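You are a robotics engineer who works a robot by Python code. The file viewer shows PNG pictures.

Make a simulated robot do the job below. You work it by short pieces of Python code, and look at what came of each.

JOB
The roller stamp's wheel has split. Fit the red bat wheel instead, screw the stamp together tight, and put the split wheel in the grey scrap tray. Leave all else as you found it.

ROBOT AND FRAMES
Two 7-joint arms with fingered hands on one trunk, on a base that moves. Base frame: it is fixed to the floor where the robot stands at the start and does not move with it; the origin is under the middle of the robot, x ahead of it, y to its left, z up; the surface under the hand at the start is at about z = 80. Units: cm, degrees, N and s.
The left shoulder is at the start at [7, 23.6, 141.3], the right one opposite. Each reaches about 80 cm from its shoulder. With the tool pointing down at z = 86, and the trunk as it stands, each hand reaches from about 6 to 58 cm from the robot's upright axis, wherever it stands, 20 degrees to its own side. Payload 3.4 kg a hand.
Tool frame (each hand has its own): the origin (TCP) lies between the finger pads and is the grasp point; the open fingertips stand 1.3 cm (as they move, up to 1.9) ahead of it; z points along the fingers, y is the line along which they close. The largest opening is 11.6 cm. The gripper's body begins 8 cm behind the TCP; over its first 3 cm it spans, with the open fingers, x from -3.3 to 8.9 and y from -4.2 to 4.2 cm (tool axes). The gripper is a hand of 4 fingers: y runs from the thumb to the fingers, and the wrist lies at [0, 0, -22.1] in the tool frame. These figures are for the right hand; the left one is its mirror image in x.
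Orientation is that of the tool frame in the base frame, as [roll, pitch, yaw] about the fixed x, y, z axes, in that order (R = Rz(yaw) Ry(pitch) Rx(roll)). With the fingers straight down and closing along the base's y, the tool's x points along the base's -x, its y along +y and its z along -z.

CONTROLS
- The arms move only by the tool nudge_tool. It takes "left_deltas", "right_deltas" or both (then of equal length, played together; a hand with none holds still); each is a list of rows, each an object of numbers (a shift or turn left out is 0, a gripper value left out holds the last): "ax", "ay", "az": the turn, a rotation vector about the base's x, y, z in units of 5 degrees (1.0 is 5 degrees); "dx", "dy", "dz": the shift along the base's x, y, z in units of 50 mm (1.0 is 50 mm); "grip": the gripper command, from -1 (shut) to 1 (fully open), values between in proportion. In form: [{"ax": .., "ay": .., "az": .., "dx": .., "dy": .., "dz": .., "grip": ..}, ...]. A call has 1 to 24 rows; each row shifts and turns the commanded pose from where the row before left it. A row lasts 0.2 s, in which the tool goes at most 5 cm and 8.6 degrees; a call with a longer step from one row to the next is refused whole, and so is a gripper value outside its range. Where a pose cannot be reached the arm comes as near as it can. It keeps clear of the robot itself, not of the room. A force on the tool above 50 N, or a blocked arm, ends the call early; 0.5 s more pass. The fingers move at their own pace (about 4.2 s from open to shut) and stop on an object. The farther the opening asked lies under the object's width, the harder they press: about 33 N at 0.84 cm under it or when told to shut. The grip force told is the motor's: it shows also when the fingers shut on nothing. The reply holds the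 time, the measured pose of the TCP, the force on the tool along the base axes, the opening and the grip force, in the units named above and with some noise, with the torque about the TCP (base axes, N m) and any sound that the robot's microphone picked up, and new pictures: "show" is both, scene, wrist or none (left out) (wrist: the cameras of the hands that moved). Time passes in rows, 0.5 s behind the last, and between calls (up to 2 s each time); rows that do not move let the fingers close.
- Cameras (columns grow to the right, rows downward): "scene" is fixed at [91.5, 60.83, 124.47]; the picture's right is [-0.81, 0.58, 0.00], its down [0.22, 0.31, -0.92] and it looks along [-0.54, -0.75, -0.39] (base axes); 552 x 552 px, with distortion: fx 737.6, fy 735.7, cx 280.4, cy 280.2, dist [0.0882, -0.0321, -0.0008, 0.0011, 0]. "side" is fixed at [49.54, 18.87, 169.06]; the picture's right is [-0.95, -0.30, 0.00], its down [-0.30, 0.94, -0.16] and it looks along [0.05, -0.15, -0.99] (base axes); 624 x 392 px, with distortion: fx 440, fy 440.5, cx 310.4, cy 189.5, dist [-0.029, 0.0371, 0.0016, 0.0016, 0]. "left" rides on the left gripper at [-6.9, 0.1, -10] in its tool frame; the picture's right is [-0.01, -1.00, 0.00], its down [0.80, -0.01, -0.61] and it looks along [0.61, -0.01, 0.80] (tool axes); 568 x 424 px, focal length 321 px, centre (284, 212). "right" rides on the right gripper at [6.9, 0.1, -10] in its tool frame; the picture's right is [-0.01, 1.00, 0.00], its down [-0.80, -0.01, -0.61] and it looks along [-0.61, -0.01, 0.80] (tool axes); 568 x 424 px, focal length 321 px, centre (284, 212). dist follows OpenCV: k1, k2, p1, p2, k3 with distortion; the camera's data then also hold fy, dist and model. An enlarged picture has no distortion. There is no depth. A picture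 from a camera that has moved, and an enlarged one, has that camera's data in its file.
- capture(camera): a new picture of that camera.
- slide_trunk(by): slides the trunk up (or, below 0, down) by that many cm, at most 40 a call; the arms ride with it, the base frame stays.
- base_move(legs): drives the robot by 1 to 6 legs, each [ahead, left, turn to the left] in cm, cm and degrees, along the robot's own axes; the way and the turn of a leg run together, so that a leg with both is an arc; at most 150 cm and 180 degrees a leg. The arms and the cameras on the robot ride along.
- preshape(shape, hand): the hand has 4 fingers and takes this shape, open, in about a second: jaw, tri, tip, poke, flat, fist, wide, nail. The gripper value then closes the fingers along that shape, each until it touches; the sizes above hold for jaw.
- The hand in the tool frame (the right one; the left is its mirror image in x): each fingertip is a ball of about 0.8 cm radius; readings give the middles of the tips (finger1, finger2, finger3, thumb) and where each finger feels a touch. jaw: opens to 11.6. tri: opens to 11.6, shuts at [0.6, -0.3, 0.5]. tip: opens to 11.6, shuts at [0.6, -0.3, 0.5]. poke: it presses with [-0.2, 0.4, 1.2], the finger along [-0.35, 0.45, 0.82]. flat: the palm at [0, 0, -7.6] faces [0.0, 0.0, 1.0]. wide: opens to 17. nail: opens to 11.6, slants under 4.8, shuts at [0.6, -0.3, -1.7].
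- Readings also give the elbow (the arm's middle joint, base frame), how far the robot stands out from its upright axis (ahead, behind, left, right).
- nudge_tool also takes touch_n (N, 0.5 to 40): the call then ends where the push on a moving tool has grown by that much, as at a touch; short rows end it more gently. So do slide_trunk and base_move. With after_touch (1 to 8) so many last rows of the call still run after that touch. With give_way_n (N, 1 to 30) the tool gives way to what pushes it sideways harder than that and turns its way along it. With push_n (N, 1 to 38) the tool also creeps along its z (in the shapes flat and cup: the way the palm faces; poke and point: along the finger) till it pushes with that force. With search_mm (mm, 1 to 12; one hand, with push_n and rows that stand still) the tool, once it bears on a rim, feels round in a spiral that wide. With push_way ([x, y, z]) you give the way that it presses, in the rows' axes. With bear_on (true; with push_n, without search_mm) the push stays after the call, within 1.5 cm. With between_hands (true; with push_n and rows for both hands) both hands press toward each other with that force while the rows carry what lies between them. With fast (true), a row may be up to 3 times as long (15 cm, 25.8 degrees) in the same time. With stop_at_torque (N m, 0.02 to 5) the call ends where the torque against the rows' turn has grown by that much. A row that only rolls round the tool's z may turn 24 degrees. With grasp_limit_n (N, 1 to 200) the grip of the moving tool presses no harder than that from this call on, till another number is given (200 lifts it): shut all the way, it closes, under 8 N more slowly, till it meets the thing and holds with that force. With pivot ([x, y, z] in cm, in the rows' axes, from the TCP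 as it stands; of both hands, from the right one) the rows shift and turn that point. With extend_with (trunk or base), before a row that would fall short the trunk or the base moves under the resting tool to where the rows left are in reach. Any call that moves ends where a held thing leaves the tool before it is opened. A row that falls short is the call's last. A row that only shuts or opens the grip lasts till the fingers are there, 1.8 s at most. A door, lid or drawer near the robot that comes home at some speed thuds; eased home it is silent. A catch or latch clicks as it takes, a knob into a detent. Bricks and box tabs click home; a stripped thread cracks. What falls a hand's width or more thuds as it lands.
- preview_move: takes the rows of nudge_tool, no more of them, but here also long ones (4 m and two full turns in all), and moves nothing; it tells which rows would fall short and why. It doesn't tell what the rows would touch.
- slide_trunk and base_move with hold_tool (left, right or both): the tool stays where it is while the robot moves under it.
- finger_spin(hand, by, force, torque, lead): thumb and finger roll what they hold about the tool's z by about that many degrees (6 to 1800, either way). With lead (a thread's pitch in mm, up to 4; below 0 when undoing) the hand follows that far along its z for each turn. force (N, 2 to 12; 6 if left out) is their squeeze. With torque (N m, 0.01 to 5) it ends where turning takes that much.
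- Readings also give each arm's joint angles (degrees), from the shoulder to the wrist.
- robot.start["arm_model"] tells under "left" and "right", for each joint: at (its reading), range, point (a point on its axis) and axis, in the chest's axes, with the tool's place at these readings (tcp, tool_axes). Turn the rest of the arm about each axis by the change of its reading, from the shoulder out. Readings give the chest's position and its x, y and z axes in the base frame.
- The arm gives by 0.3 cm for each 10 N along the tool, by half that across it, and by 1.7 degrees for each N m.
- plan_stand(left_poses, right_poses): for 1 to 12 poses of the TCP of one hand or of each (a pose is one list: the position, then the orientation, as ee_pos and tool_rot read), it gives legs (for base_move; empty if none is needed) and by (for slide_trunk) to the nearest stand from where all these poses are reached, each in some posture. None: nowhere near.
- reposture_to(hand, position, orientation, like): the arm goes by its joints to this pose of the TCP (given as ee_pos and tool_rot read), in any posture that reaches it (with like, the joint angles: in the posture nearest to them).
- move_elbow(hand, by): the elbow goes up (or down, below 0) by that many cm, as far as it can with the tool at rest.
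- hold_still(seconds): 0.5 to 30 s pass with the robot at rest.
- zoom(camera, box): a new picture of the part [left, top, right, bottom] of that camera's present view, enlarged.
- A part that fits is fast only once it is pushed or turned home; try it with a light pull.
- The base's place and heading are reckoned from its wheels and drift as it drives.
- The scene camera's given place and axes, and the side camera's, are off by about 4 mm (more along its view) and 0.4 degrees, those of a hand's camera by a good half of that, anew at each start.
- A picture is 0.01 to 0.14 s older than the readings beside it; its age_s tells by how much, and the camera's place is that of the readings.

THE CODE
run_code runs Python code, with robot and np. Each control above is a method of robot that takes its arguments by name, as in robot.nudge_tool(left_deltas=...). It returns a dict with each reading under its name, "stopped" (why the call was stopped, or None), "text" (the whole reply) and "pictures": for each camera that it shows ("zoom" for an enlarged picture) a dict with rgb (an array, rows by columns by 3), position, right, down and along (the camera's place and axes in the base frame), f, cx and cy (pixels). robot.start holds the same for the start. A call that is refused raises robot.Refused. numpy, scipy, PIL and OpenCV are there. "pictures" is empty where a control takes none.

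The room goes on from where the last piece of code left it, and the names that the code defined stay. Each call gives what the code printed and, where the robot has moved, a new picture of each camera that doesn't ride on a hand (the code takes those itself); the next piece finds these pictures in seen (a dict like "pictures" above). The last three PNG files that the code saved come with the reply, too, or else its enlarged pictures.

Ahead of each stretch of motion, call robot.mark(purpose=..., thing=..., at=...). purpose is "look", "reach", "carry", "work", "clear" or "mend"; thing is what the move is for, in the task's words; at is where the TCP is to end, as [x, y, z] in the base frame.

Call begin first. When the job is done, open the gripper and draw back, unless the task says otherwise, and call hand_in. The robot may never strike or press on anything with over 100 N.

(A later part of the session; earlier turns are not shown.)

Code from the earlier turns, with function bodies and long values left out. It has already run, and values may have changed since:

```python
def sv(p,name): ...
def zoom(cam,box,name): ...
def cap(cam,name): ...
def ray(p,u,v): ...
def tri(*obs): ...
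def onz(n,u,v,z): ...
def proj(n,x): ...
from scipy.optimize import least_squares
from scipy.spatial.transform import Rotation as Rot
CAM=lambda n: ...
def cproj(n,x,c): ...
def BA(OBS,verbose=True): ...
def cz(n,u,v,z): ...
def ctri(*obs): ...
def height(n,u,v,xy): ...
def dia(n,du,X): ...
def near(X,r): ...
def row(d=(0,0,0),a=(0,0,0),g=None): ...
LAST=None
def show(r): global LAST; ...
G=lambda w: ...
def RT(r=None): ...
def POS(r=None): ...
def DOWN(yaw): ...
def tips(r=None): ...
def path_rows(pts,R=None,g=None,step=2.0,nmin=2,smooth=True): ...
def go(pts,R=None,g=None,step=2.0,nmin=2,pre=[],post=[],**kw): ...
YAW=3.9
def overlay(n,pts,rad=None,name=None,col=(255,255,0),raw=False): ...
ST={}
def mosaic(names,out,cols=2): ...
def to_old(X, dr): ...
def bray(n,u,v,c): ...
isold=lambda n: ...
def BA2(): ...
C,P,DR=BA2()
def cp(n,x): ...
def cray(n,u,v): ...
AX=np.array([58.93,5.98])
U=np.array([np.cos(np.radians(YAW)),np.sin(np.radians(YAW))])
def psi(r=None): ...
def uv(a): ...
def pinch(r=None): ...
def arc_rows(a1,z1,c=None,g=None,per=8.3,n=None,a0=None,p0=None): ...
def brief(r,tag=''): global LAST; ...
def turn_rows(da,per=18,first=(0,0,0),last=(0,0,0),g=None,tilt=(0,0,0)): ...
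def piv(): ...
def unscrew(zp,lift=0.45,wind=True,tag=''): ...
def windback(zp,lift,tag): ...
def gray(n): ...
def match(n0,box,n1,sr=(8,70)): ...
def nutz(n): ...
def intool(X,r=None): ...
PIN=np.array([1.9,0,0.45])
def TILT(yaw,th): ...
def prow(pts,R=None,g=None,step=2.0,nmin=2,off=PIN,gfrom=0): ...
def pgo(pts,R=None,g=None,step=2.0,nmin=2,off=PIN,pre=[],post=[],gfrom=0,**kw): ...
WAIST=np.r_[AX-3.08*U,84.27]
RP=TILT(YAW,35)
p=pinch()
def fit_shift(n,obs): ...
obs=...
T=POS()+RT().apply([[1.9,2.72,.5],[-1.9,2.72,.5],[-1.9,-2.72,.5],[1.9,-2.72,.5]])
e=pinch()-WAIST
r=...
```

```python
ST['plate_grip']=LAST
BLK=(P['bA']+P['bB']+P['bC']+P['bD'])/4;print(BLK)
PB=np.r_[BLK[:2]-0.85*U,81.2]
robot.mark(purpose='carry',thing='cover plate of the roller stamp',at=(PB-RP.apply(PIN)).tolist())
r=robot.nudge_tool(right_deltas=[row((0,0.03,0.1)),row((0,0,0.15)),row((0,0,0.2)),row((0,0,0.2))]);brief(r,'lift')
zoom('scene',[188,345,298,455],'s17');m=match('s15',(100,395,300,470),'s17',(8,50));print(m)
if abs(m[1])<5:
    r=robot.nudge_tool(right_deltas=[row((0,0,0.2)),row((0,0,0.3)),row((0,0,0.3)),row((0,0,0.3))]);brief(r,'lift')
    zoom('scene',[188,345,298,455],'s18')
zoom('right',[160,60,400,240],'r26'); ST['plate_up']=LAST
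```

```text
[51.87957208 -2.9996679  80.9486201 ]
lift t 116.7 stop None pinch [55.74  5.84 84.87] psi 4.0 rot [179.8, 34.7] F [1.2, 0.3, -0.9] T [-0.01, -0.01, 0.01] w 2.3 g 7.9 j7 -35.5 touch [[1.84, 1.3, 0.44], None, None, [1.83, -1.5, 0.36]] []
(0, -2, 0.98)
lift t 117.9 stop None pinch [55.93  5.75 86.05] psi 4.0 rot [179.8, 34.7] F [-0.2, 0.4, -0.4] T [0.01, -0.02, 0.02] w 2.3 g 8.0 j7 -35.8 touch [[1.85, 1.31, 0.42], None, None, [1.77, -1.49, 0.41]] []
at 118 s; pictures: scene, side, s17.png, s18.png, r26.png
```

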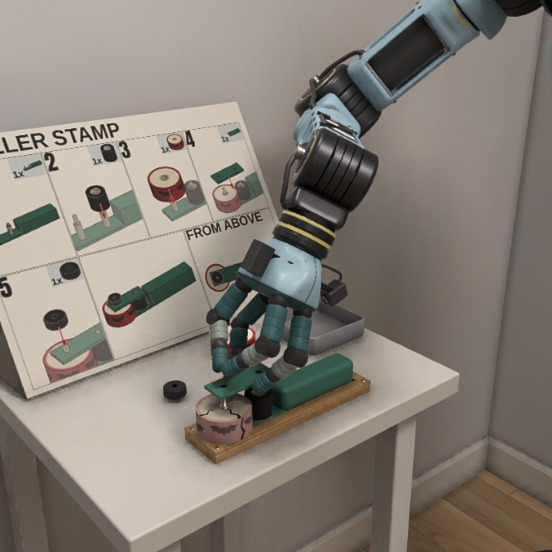

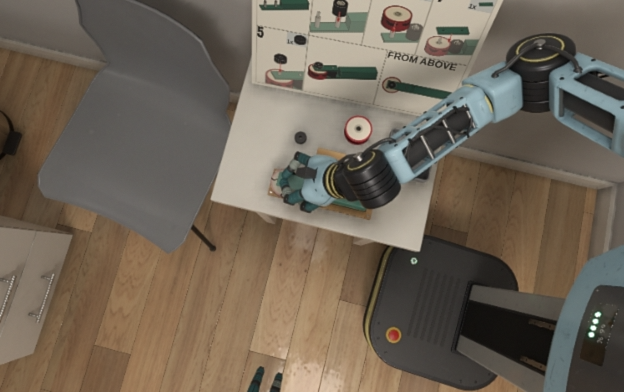

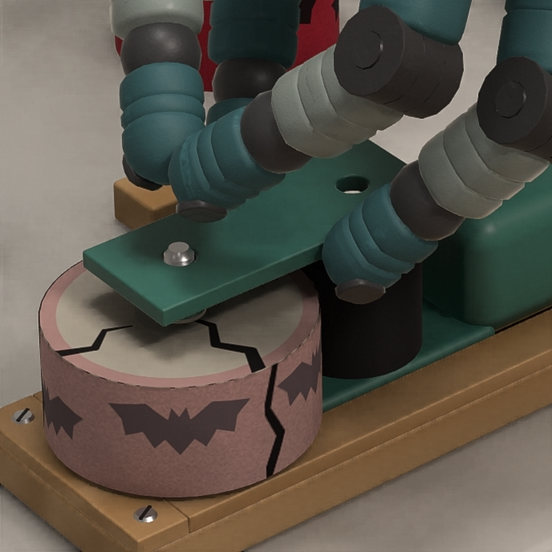

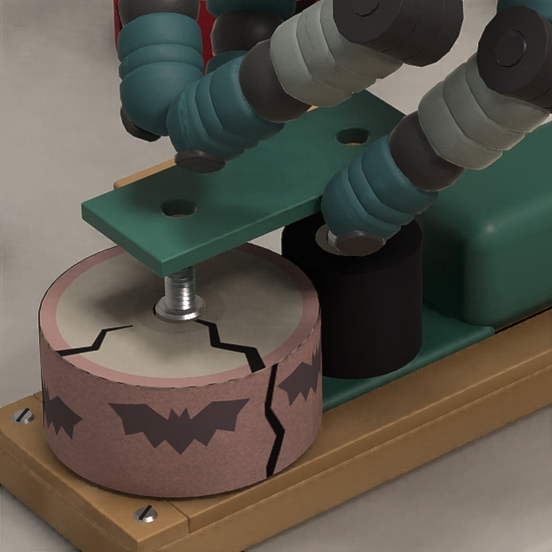

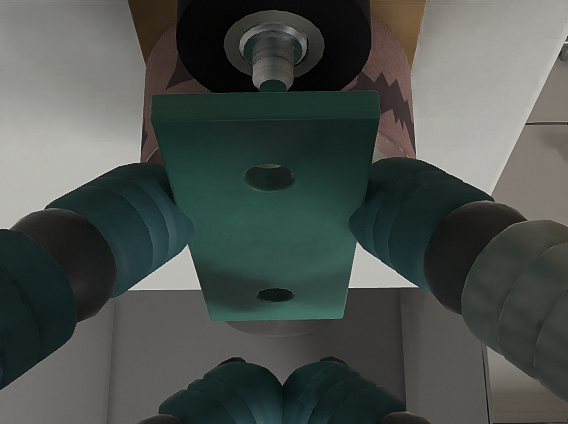

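```python
PB=np.r_[BLK[:2]-0.85*U+[0,0.08],81.1]
r=pgo([[53.0,0.2,86.5],PB+[0,0,3.0],PB+[0,0,0.55]],RP,None,step=1.5)
zoom('scene',[190,335,290,435],'s19'); zoom('right',[160,30,400,210],'r27')
```

```text
go t 120.8 stop None pinch [50.93 -3.04 81.71] psi 4.3 rot [-179.9, 35.1] F [-0.9, -0.4, -0.2] T [0.01, 0.01, 0.02] w 2.3 g 8.1 j7 -33.0 touch [[1.96, 1.35, 0.43], None, None, [1.77, -1.54, 0.45]] []
  tcp [52.22, -2.94, 83.17] joints [22.2, 57.3, -56.0, 112.7, 20.2, -55.2, -33.0] elbow [18.58, -24.45, 109.5]
at 121 s; pictures: scene, side, s19.png, r27.png
```

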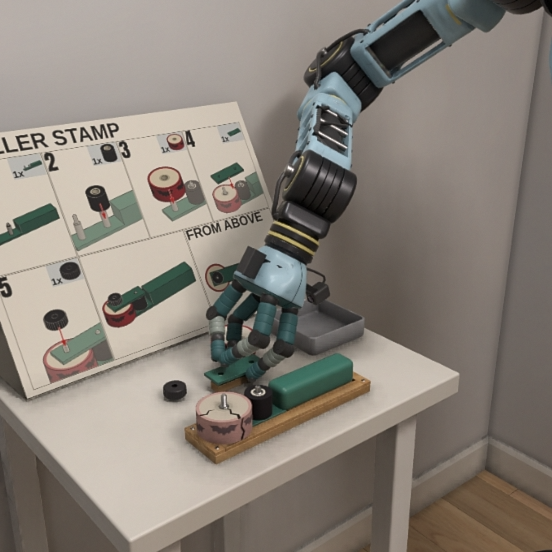

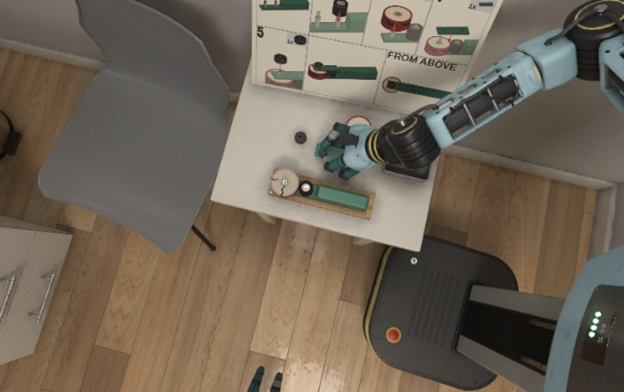

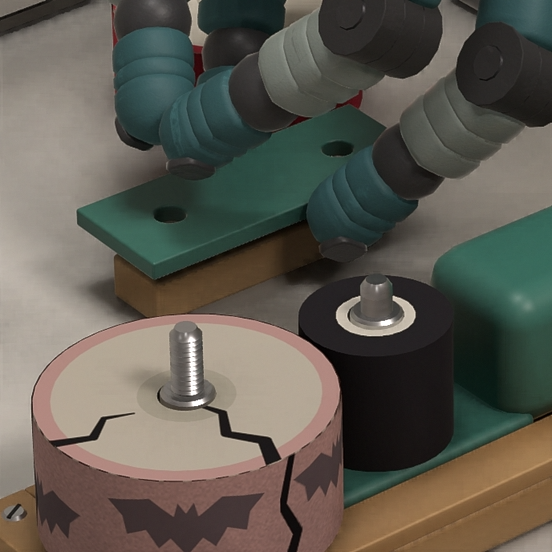

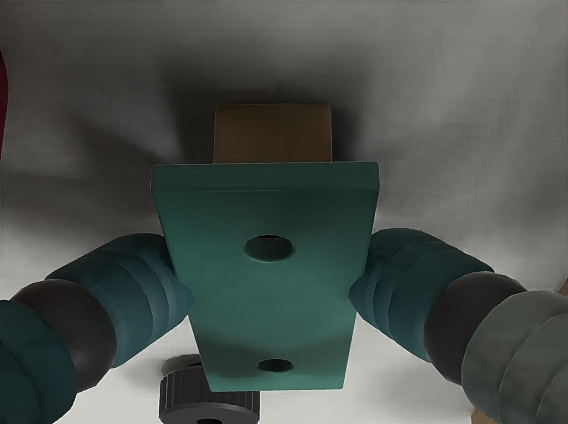

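```python
r=robot.nudge_tool(right_deltas=[row((0.04,0.05,-0.15)),row((0.04,0.04,-0.15))]+[row((0,0,-0.1))]*6,touch_n=2);brief(r,'down')
ST['plate_set']=LAST
zoom('right',[160,60,400,240],'r28')
for nm,uvv in dict(a=[(247,80),(206,277)],b=[(262,70),(460,117)],c=[(470,132),(430,322)],d=[(215,289),(415,336)]).items():
    print(nm,[cz('t4',u,v,82.42).tolist() for u,v in uvv])
print('rim',ctri(('b',241,92),('t4',243,66)),ctri(('b',362,157),('t4',197,290)),'floor corner',ctri(('b',379,88),('t4',448,139)))
```

```text
down t 122.7 stop stopped in row 7 (right hand): the force on the tool changed by as much as was asked; the commanded pose now lies on the row's line, as far along as the tool got pinch [51.08 -2.77 81.15] psi 4.3 rot [-179.9, 35.1] F [0.1, 0.0, 1.1] T [0.01, 0.01, 0.01] w 2.3 g 8.0 j7 -33.1 touch [[1.89, 1.32, 0.44], None, None, [1.81, -1.5, 0.41]] []
a [[41.34, -11.24, 82.42], [40.69, -3.08, 82.42]]
b [[40.88, -11.82, 82.42], [32.88, -12.33, 82.42]]
c [[32.34, -11.86, 82.42], [31.85, -4.0, 82.42]]
d [[40.22, -2.72, 82.42], [32.26, -3.28, 82.42]]
rim (array([ 41.6 , -11.63,  82.6 ]), [0.09, 0.09]) (array([40.92, -2.46, 82.58]), [0.04, 0.04]) floor corner (array([ 32.55, -11.96,  80.21]), [0.18, 0.18])
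at 123 s; pictures: scene, side, r28.png
```

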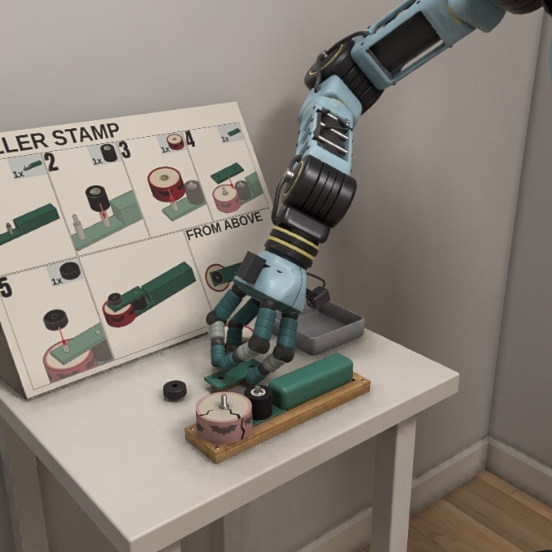

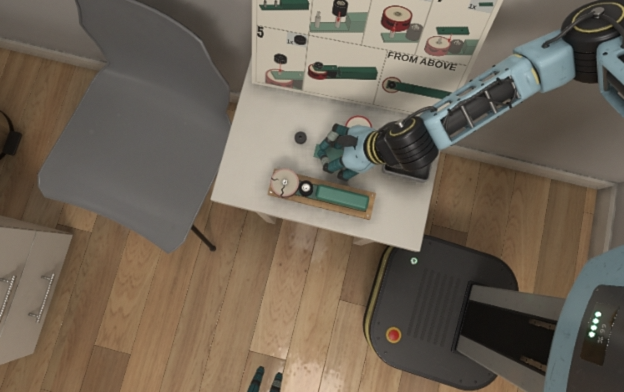

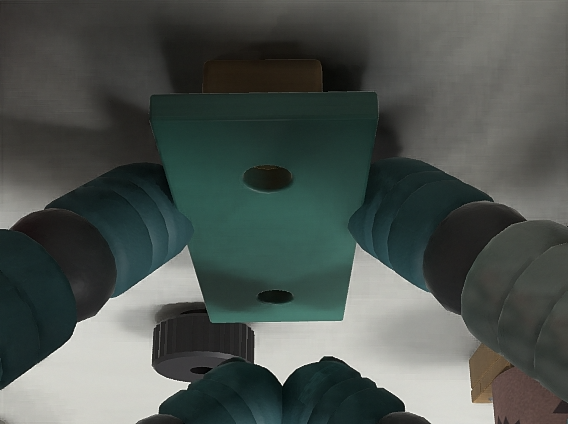

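```python
robot.mark(purpose='clear',thing='cover plate of the roller stamp',at=POS().tolist())
r=robot.nudge_tool(right_deltas=[row(g=G(3.8))]);brief(r,'open');ST['plate_rel']=LAST
zoom('right',[160,60,400,240],'r29')
O=np.zeros(3)
robot.mark(purpose='reach',thing='split wheel',at=np.r_[AX,83.7].tolist())
p=POS()
r=pgo([p+[0.3,0,5.2],np.r_[AX-[0.3,0.5],88.3],np.r_[AX,86.0],np.r_[AX,83.7]],DOWN(YAW),G(6.2),off=O,step=1.6,gfrom=3)
print(tips())
zoom('right',[160,100,400,280],'r30'); zoom('scene',[165,340,285,460],'s20')
```

```text
open t 123.9 stop None pinch [51.09 -2.76 81.15] psi 4.3 rot [-179.9, 35.1] F [-0.6, 0.0, 0.5] T [-0.02, 0.0, 0.03] w 4.1 g 0.0 j7 -33.1 touch None []
go t 127.7 stop None pinch [56.92  5.79 83.09] psi 3.7 rot [-179.7, 0.2] F [0.1, 0.0, 0.3] T [0.05, 0.0, 0.0] w 6.05 g 0.0 j7 -58.7 touch None []
  tcp [58.81, 5.91, 83.55] joints [52.0, 19.5, -58.7, 63.6, 51.0, -87.0, -58.7] elbow [32.35, -9.68, 109.12]
[[56.67  9.61 83.06]
 [60.41  9.99 83.1 ]
 [60.98  2.2  83.19]
 [57.29  1.89 83.12]]
at 128 s; pictures: scene, side, r29.png, r30.png, s20.png
```

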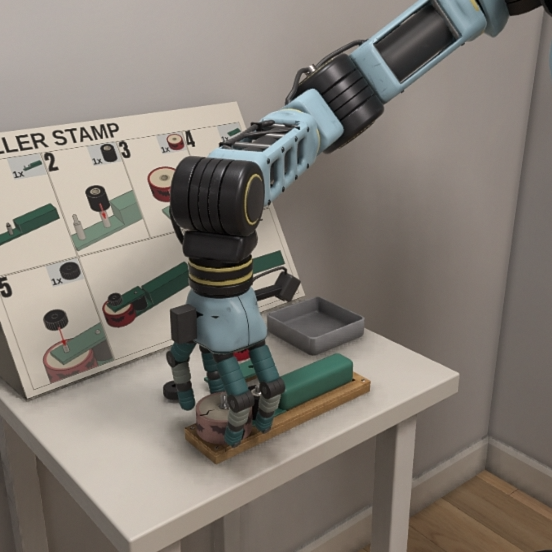

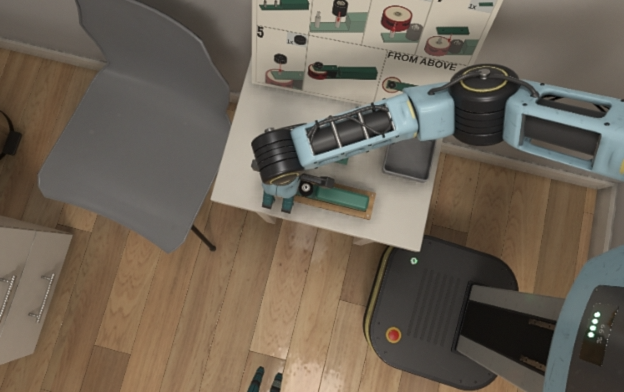

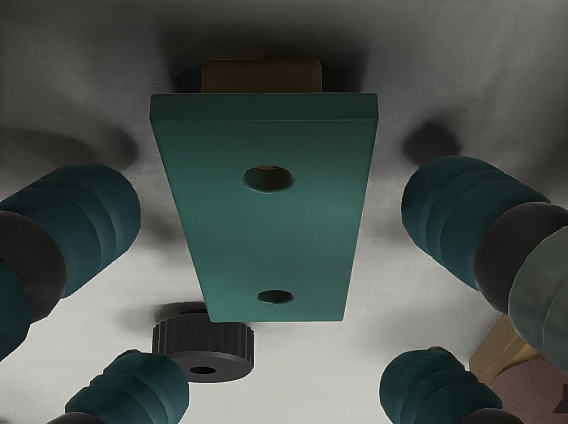

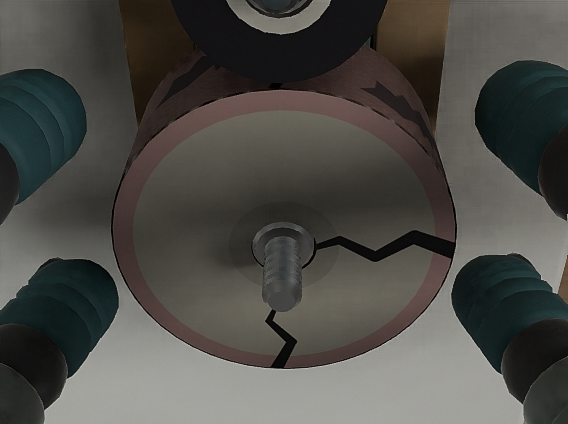

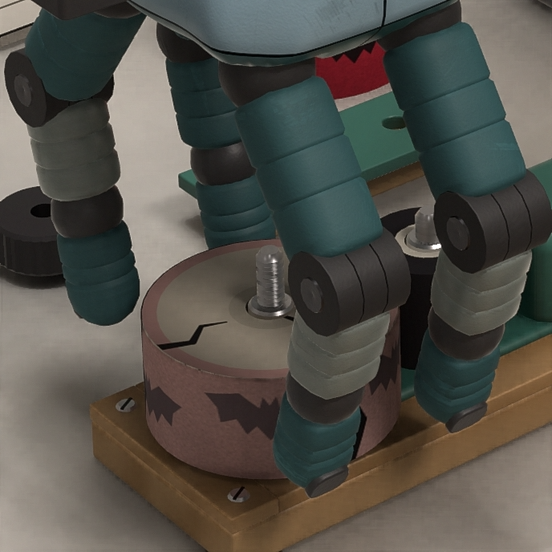

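```python
print(cz('r30',284,247,84.05),cz('r30',282,303,85.41))
r=robot.nudge_tool(right_deltas=[row((0.08,0.06,0.1),g=G(5.3)),row(g=G(3.2)),row(),row()],grasp_limit_n=10);show(r);print(tips(),tips().mean(0))
ST['old_grip']=LAST
zoom('right',[160,100,400,280],'r31'); zoom('scene',[188,340,308,460],'s21')
TR=np.array([36.55,-7.54])
robot.mark(purpose='carry',thing='split wheel',at=np.r_[TR,82.4].tolist())
r=robot.nudge_tool(right_deltas=[row((0,0,0.1)),row((0,0,0.15)),row((0,0,0.15))]);brief(r,'lift')
zoom('scene',[188,340,308,460],'s22');print(match('s21',(450,200,540,380),'s22',(8,40)))
```

```text
[58.85  5.86 84.05] [58.88  5.84 85.41]
time: 129.0
right_ee_pos: [58.86, 5.94, 83.6]
right_tool_rot: [-179.7, 0.1, -176.2]
right_contact_force: [0.2, -0.4, -0.2]
right_mean force: [0.07, 0.57, 0.01]
right_wrist_torque: [-0.02, 0.01, -0.01]
right_width: 4.09
right_grip_force: 10.0
right_shape: tip
right_fingertips: [[1.88, 2.72, 0.48], [-1.96, 2.8, 0.44], [-1.88, -2.8, 0.44], [1.85, -2.66, 0.41]]
right_touch: [[1.6, 2.3, 0.51], [-1.65, 2.27, 0.38], [-1.63, -2.3, 0.35], [1.62, -2.23, 0.38]]
right_joint angles: [52.2, 19.2, -58.7, 63.2, 51.1, -87.1, -58.9]
right_elbow: [32.49, -9.68, 109.29]
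right joints allow a turn about the tool's z of: [260.0, -120.0]
chest position: [3.97, 20.94, 124.3]
[[56.8   8.53 83.1 ]
 [60.63  8.86 83.15]
 [60.92  3.27 83.18]
 [57.19  3.16 83.2 ]] [58.885   5.955  83.1575]
lift t 130.1 stop None pinch [57.19  5.82 83.68] psi 3.8 rot [-179.7, 0.2] F [0.2, -0.8, -0.9] T [-0.02, -0.01, 0.03] w 4.09 g 10.7 j7 -58.7 touch [[1.72, 2.34, 0.44], [-1.61, 2.22, 0.46], [-1.56, -2.34, 0.32], [1.57, -2.19, 0.38]] []
(0, 0, 1.0)
at 130 s; pictures: scene, side, r31.png, s21.png, s22.png
```

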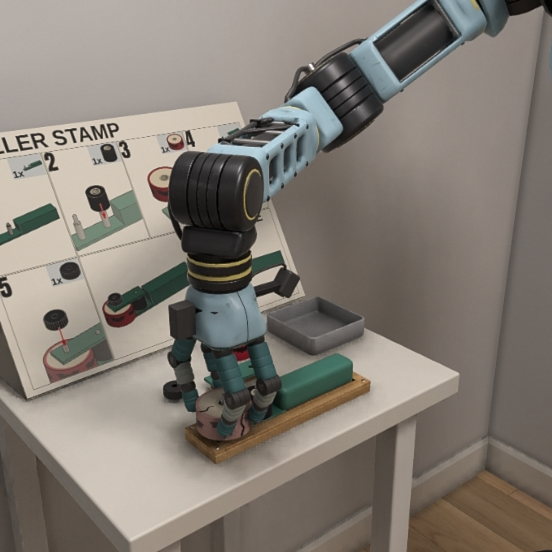

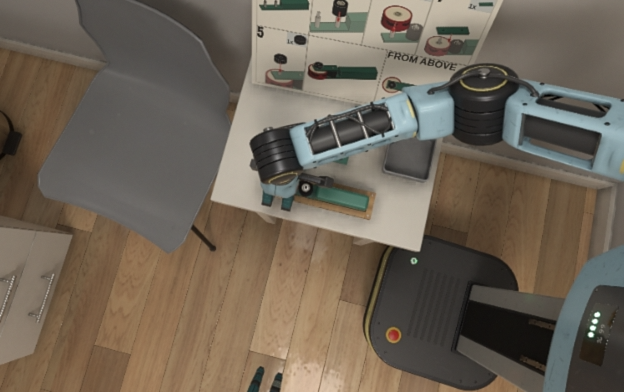

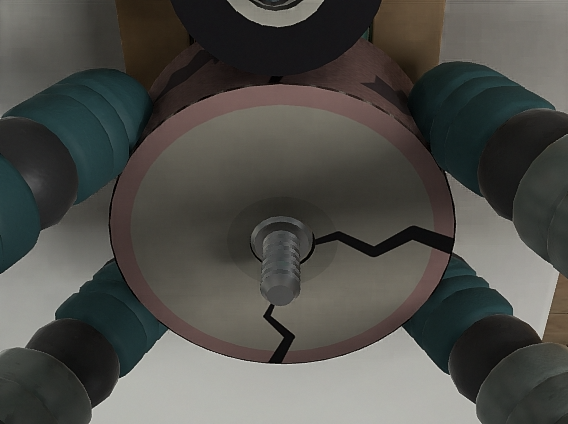

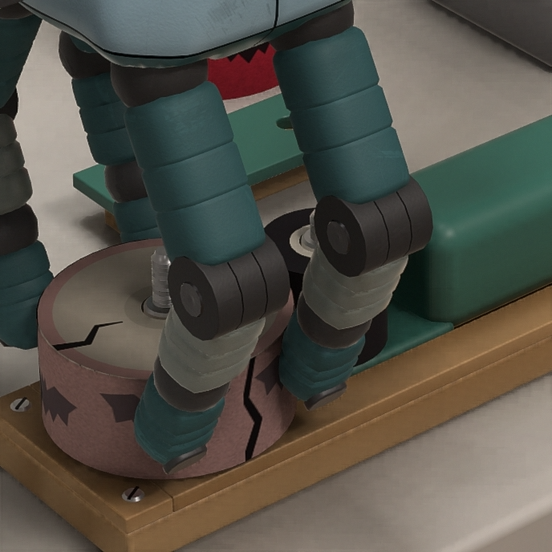

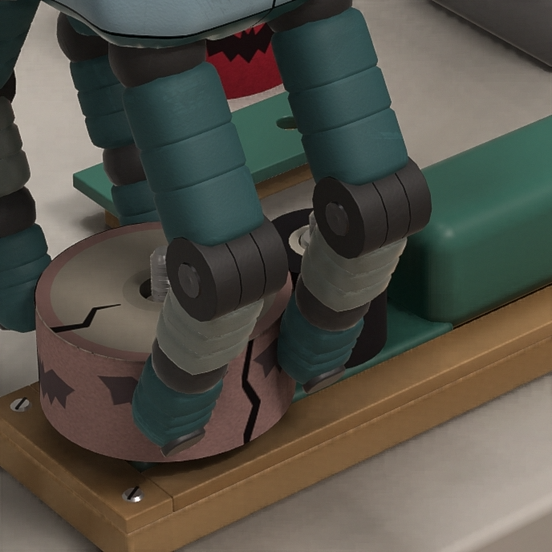

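```python
r=robot.nudge_tool(right_deltas=[row((0,0,0.2))]+[row((0,0,0.3))]*7);brief(r,'lift')
zoom('scene',[188,340,308,460],'s23');m=match('s21',(450,200,540,380),'s23',(8,60));print(m)
zoom('right',[160,100,400,280],'r32');ST['old_up']=LAST
if abs(m[1])<3 and not r['stopped']:
    p=POS()
    r=pgo([p+[0,0,2.4],p+[-1.5,-1.5,3.4],np.r_[TR+[2,1],88.5],np.r_[TR,86.0],np.r_[TR,84.2]],DOWN(YAW),None,off=O,step=2.2)
    zoom('scene',[255,260,375,380],'s24'); cap('right','r33')
```

```text
lift t 132.1 stop None pinch [57.07  5.82 85.95] psi 3.7 rot [-179.7, 0.2] F [-0.8, 0.5, -1.1] T [-0.04, 0.01, -0.03] w 4.09 g 9.9 j7 -57.5 touch [[1.54, 2.27, 0.47], [-1.62, 2.3, 0.41], [-1.61, -2.33, 0.39], [1.71, -2.13, 0.42]] []
(0, 0, 1.0)
go t 136.7 stop None pinch [34.7  -7.72 83.73] psi 3.7 rot [180.0, 0.1] F [0.0, -0.6, -0.3] T [-0.01, 0.0, -0.01] w 4.07 g 10.2 j7 -44.4 touch [[1.61, 2.17, 0.38], [-1.54, 2.23, 0.37], [-1.65, -2.27, 0.42], [1.64, -2.4, 0.38]] []
  tcp [36.6, -7.6, 84.18] joints [17.4, 72.1, -49.0, 125.1, 57.6, -76.5, -44.4] elbow [15.71, -28.16, 114.96]
at 137 s; pictures: scene, side, r32.png, s24.png, r33.png
```

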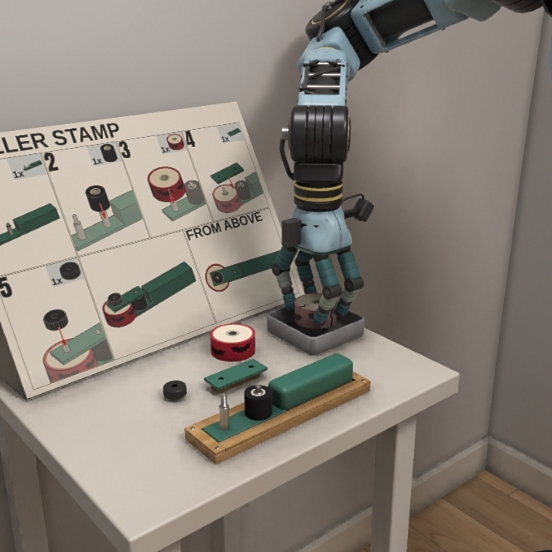

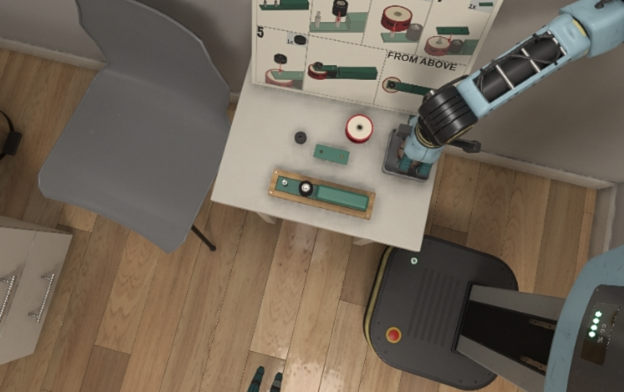

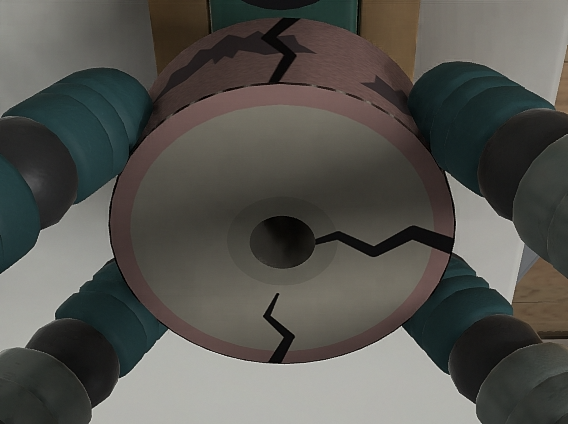

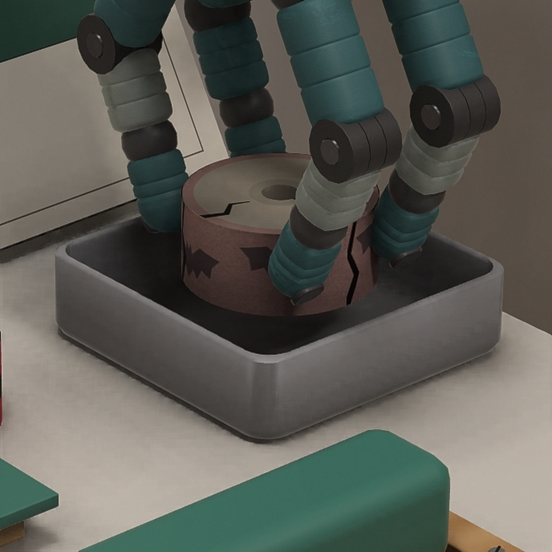

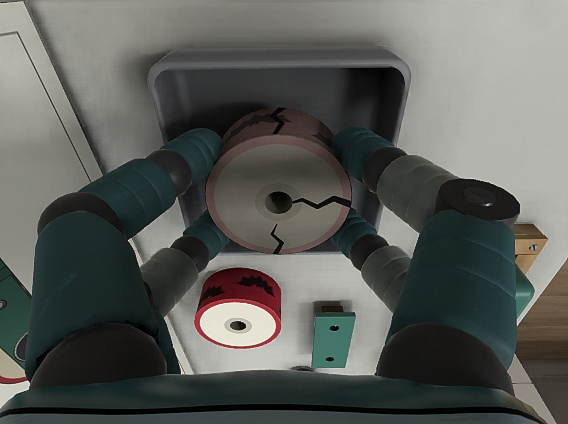

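```python
r=robot.nudge_tool(right_deltas=[row((0,0.03,-0.45))]*3+[row((0,0,-0.15))]*7,touch_n=2.5);brief(r,'down')
if r['stopped'] and POS()[2]<82.7:
    robot.mark(purpose='clear',thing='split wheel',at=(POS()+[0,0,3]).tolist())
    r=robot.nudge_tool(right_deltas=[row(g=G(5.1))]);brief(r,'open');print(tips())
zoom('scene',[195,305,275,385],'s25');zoom('side',[310,105,400,170],'t8');zoom('scene',[188,360,288,460],'s26'); zoom('side',[262,150,342,210],'t9')
mosaic(['s25','t8','s26','t9'],'m.png')
print(match('s4',(110,130,420,400),'s25',(30,30)),match('t3',(240,60,420,240),'t8',(30,30)))
```

```text
down t 138.9 stop stopped in row 8 (right hand): the force on the tool changed by as much as was asked; the commanded pose now lies on the row's line, as far along as the tool got pinch [34.6  -7.55 82.13] psi 3.7 rot [180.0, 0.1] F [-0.5, -0.3, -1.2] T [-0.03, -0.01, 0.0] w 4.07 g 9.9 j7 -44.8 touch [[1.59, 2.16, 0.41], [-1.6, 2.24, 0.35], [-1.53, -2.37, 0.43], [1.6, -2.27, 0.39]] []
open t 139.9 stop None pinch [34.61 -7.52 82.08] psi 3.7 rot [180.0, 0.1] F [-0.1, 0.5, -1.0] T [-0.03, -0.03, -0.03] w 5.0 g 0.0 j7 -44.8 touch None []
[[ 34.44  -4.22  82.  ]
 [ 38.23  -4.07  82.13]
 [ 38.68 -10.59  82.17]
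 [ 34.81 -10.79  82.11]]
(-3, -8, 0.98) (7, -7, 0.98)
at 140 s; pictures: scene, side, s26.png, t9.png, m.png
```

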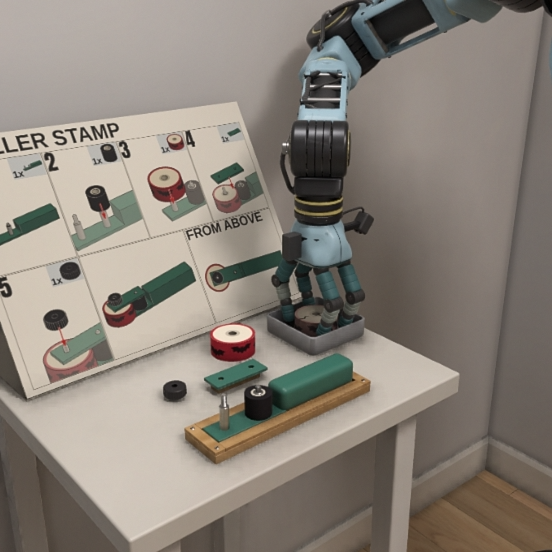

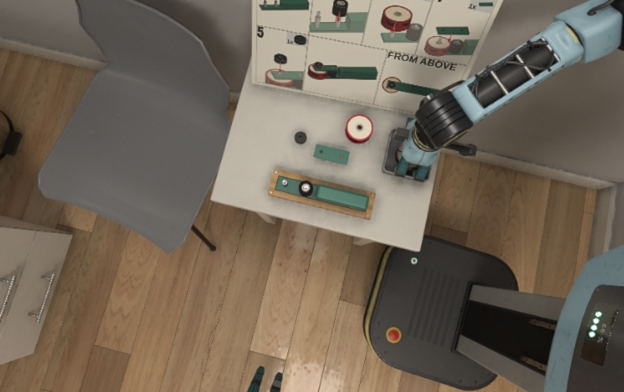

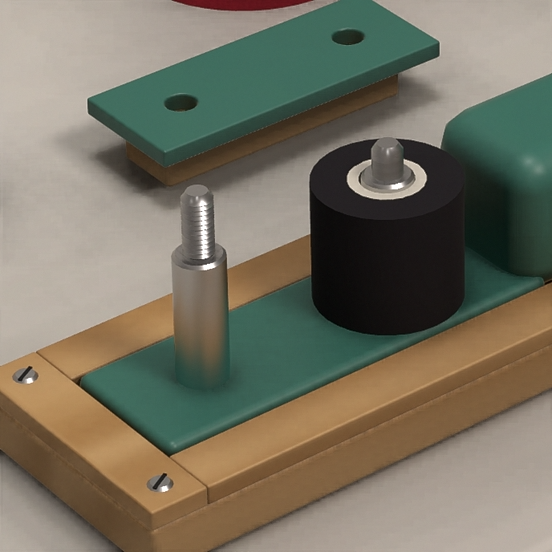

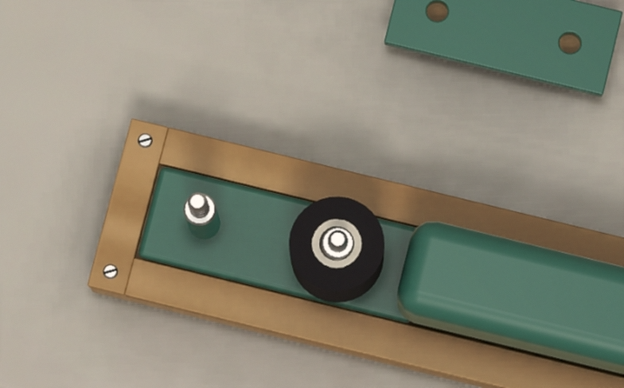

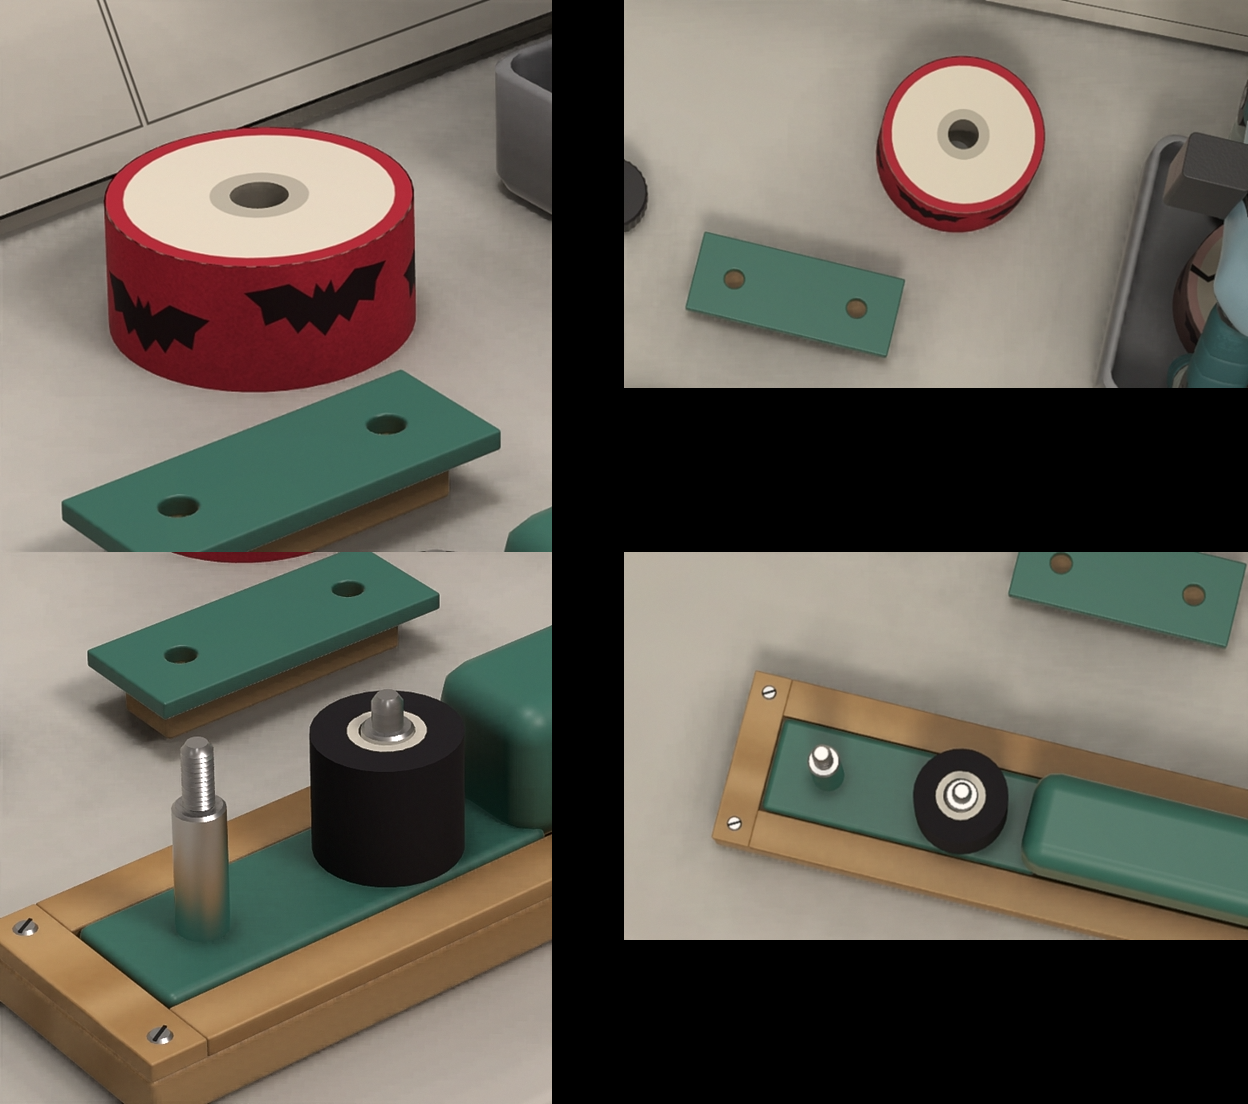

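```python
RW,e=ctri(('s25',259,195),('t8',339.5,134));R0_,e0=ctri(('s4',261.5,203),('t3',332.5,141));RW=RW-R0_+P['red'];print(RW,e)
robot.mark(purpose='reach',thing='red bat wheel',at=np.r_[RW[:2],82.08].tolist())
p=POS()
r=pgo([p+[0,0,3.6],np.r_[RW[:2],86.1],np.r_[RW[:2],82.08]],DOWN(YAW),G(5.9),off=O,step=1.5,gfrom=4)
zoom('right',[160,100,400,280],'r34')
print(tips())
```

```text
[47.97183046 -9.79355282 82.49414682] [0.02, 0.02]
go t 143.6 stop None pinch [46.1  -9.97 81.62] psi 3.9 rot [179.8, -0.2] F [0.6, 0.3, 0.6] T [-0.02, 0.02, -0.01] w 5.84 g 0.1 j7 -62.0 touch None []
  tcp [48.0, -9.84, 82.06] joints [30.5, 54.1, -48.9, 96.0, 58.4, -81.9, -62.0] elbow [21.23, -23.34, 110.08]
[[ 45.77  -6.27  81.57]
 [ 49.56  -5.99  81.59]
 [ 50.15 -13.37  81.63]
 [ 46.31 -13.62  81.68]]
at 144 s; pictures: scene, side, r34.png
```

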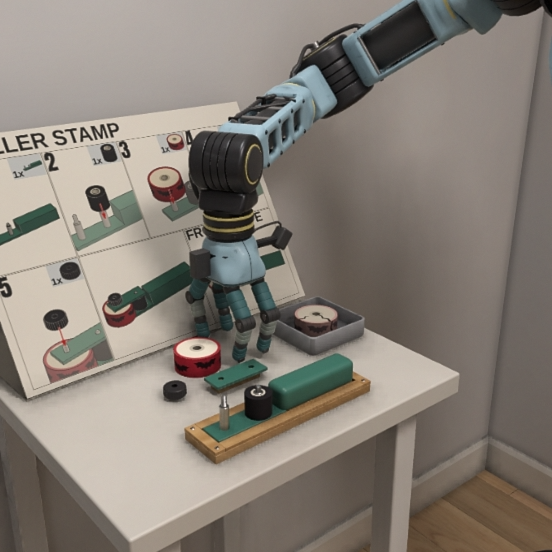

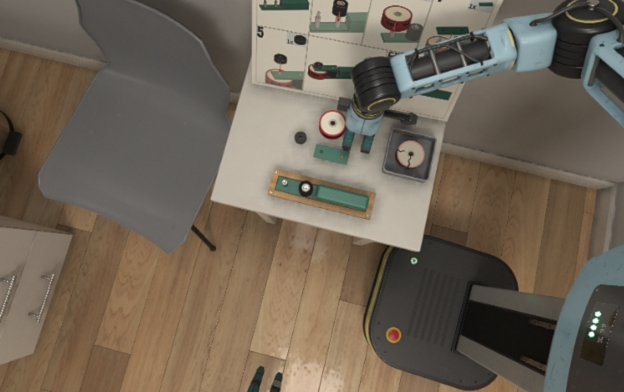

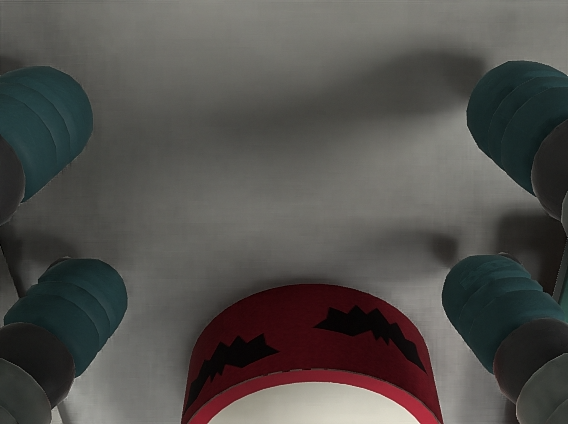

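```python
print(r['text'])
zoom('scene',[155,320,255,420],'s27');zoom('side',[285,100,375,165],'t10');cap('right','r35')
```

```text
time: 143.6
left_ee_pos: [50.59, 48.3, 80.96]
left_tool_rot: [179.9, -0.1, -180.0]
left_contact_force: [-0.7, -0.7, -0.5]
left_wrist_torque: [0.0, 0.04, -0.01]
left_width: 11.58
left_grip_force: 0.0
left_shape: jaw
left_fingertips: [[-1.88, 6.58, 0.53], [1.88, 6.58, 0.4], [1.84, -6.58, 0.61], [-1.96, -6.55, 0.52]]
left_joint angles: [20.4, 31.7, -25.5, 89.0, 36.6, -95.1, 111.0]
left_elbow: [21.21, 57.87, 103.04]
right_ee_pos: [48.0, -9.84, 82.06]
right_tool_rot: [179.8, -0.2, -176.1]
right_contact_force: [0.6, 0.3, 0.6]
right_wrist_torque: [-0.02, 0.02, -0.01]
right_width: 5.84
right_grip_force: 0.1
right_shape: tip
right_fingertips: [[1.98, 3.71, 0.51], [-1.82, 3.73, 0.48], [-1.91, -3.67, 0.41], [1.94, -3.66, 0.37]]
right_joint angles: [30.5, 54.1, -48.9, 96.0, 58.4, -81.9, -62.0]
right_elbow: [21.23, -23.34, 110.08]
right joints allow a turn about the tool's z of: [290.0, -110.0]
trunk travel left (down, up): [-75.0, 19.0]
robot x, y, heading: [3.26, 20.96, -0.2]
stands out: [56.5, 26.3, 44.3, 52.1]
chest position: [3.8, 20.85, 124.4]
chest axes: [[1.0, -0.0004, -0.0024], [0.0004, 1.0, 0.0003], [0.0024, -0.0003, 1.0]]
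at 144 s; pictures: s27.png, t10.png, r35.png
```

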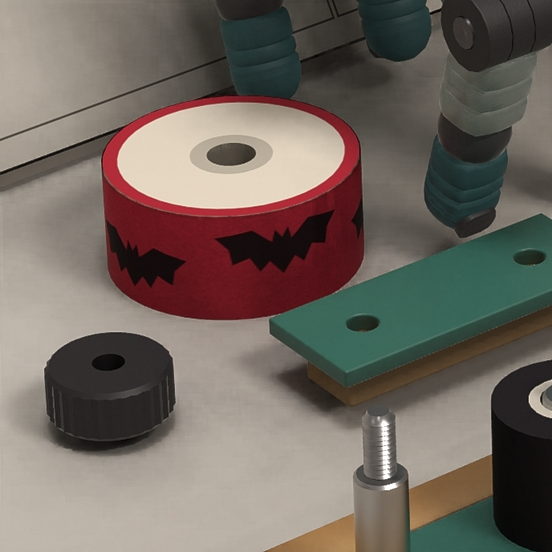

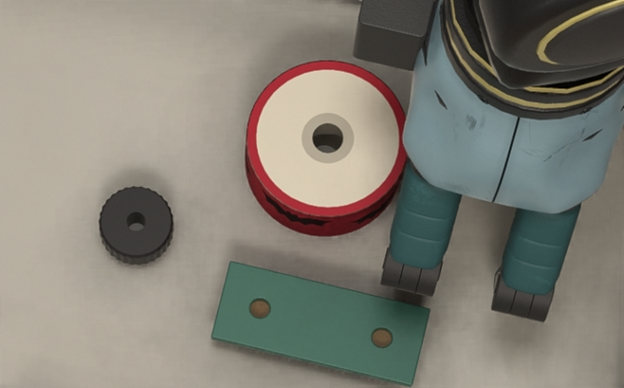

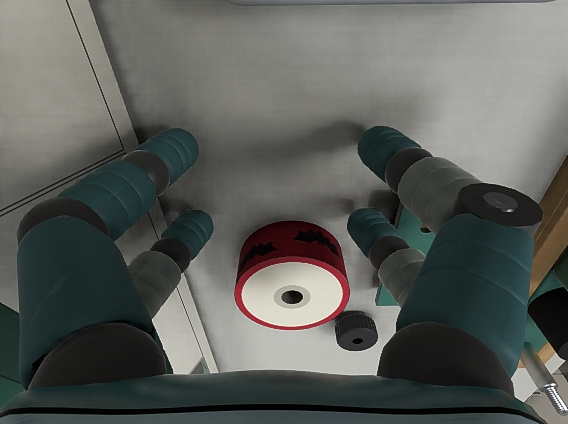

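```python
dd=P['red']-R0_
RW,e=ctri(('s27',231,154),('t10',327.5,138));RW=RW+dd;print('wheel',RW,e,cz('r35',292.5,297,82.5),dd)
NUT,e=ctri(('s27',108.5,362),('t10',135.5,221));NUT=NUT+dd;print('nut',NUT,e)
for nm,a,b in [('hA',(362,323),(259.5,308)),('hB',(529,257),(382,337.5)),('cA',(270,319),(231,261)),('cD',(543,213),(431,309))]:
    print(nm,ctri(('s27',)+a,('t10',)+b))
print('board foot',cz('s27',0,175,80),cz('s27',140,125,80),cz('s4',0,217,80),cz('s4',552,15,80))
```

```text
wheel [53.54183046 -9.00355282 82.49414682] [0.02, 0.02] [53.44 -8.92 82.5 ] [ 0.01183046 -0.00355282  0.00414682]
nut [59.06183046 -4.48355282 81.37414682] [0.02, 0.02]
hA (array([54.02, -2.82, 81.36]), [0.02, 0.02])
hB (array([49.68, -3.1 , 81.36]), [0.01, 0.01])
cA (array([55.46, -4.12, 81.32]), [0.01, 0.01])
cD (array([48.35, -4.57, 81.35]), [0.0, 0.0])
board foot [ 56.1  -15.36  80.  ] [ 52.31 -15.66  80.  ] [ 49.92 -16.1   80.  ] [ 36.02 -17.42  80.  ]
at 144 s; pictures: none, as the robot has not moved
```

```python
RW=np.array([53.5,-8.99,82.5])
robot.mark(purpose='mend',thing='red bat wheel',at=np.r_[RW[:2],82.08].tolist())
p=POS()
r=pgo([p+[0.3,0,2.7],np.r_[RW[:2],84.8],np.r_[RW[:2],82.1]],DOWN(YAW),G(5.4),off=O,step=1.1,gfrom=3)
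zoom('right',[160,100,400,280],'r36')
print(tips())
```

```text
go t 146.3 stop None pinch [51.52 -9.06 81.61] psi 3.9 rot [179.8, -0.2] F [-1.0, 0.6, -0.7] T [-0.02, 0.0, -0.01] w 5.39 g 0.1 j7 -67.8 touch None []
  tcp [53.42, -8.93, 82.05] joints [39.0, 43.8, -50.2, 81.0, 56.5, -84.2, -67.8] elbow [25.26, -20.39, 108.8]
[[ 51.27  -5.5   81.61]
 [ 55.04  -5.33  81.73]
 [ 55.55 -12.29  81.63]
 [ 51.83 -12.51  81.58]]
at 146 s; pictures: scene, side, r36.png
```

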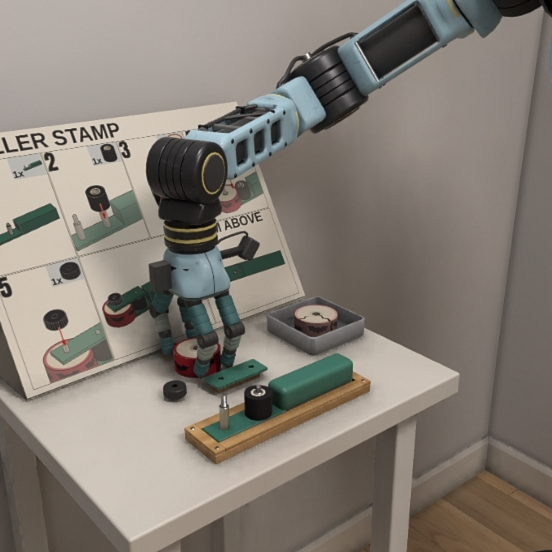

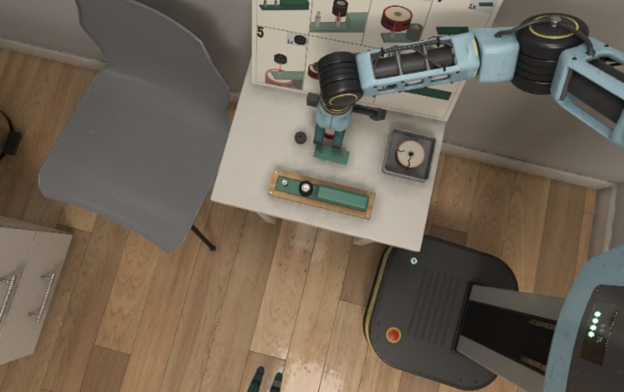

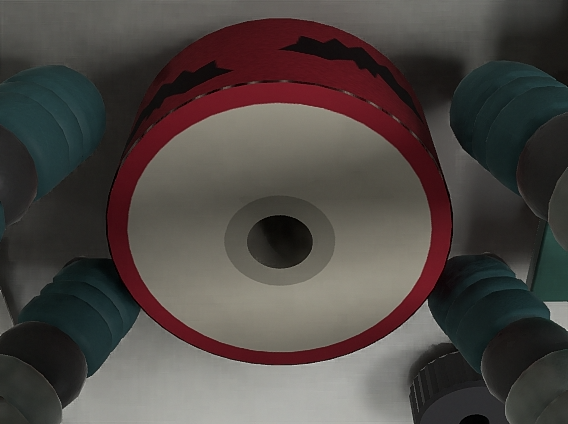

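```python
robot.mark(purpose='reach',thing='red bat wheel',at=POS().tolist())
r=robot.nudge_tool(right_deltas=[row(g=G(3.2)),row()],grasp_limit_n=10);brief(r,'grip');print(POS(),r['right_fingertips'])
robot.mark(purpose='carry',thing='red bat wheel',at=np.r_[AX,83.6].tolist())
if r['right_grip_force']>7 and r['right_width']>3.7:
    p=POS()
    r=pgo([p+[0,0,4.0],np.r_[AX-[1.5,5],89.0],np.r_[AX,89.0],np.r_[AX-[0,0.03],87.9]],DOWN(YAW),None,off=O,step=1.8)
    zoom('right',[160,100,400,280],'r37');zoom('scene',[178,340,288,450],'s28');zoom('right',[200,0,360,120],'r38')
```

```text
grip t 147.5 stop None pinch [51.51 -9.07 81.6 ] psi 3.9 rot [179.8, -0.2] F [0.0, 0.1, 0.6] T [-0.02, 0.01, -0.01] w 3.89 g 10.5 j7 -67.7 touch [[1.48, 2.3, 0.55], [-1.5, 2.28, 0.38], [-1.52, -2.31, 0.49], [1.56, -2.2, 0.34]] []
[53.41 -8.94 82.04] [[1.89, 2.7, 0.6], [-1.87, 2.63, 0.44], [-1.84, -2.74, 0.41], [1.84, -2.72, 0.43]]
go t 151.7 stop None pinch [57.21  5.85 87.45] psi 3.9 rot [-179.9, 0.1] F [0.1, -0.3, -0.7] T [-0.01, -0.02, -0.02] w 3.89 g 10.3 j7 -58.0 touch [[1.48, 2.33, 0.5], [-1.58, 2.31, 0.45], [-1.48, -2.28, 0.38], [1.62, -2.22, 0.43]] []
  tcp [59.1, 5.98, 87.9] joints [53.4, 20.5, -54.9, 68.7, 50.9, -93.8, -58.0] elbow [32.97, -9.82, 109.8]
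at 152 s; pictures: scene, side, r37.png, s28.png, r38.png
```

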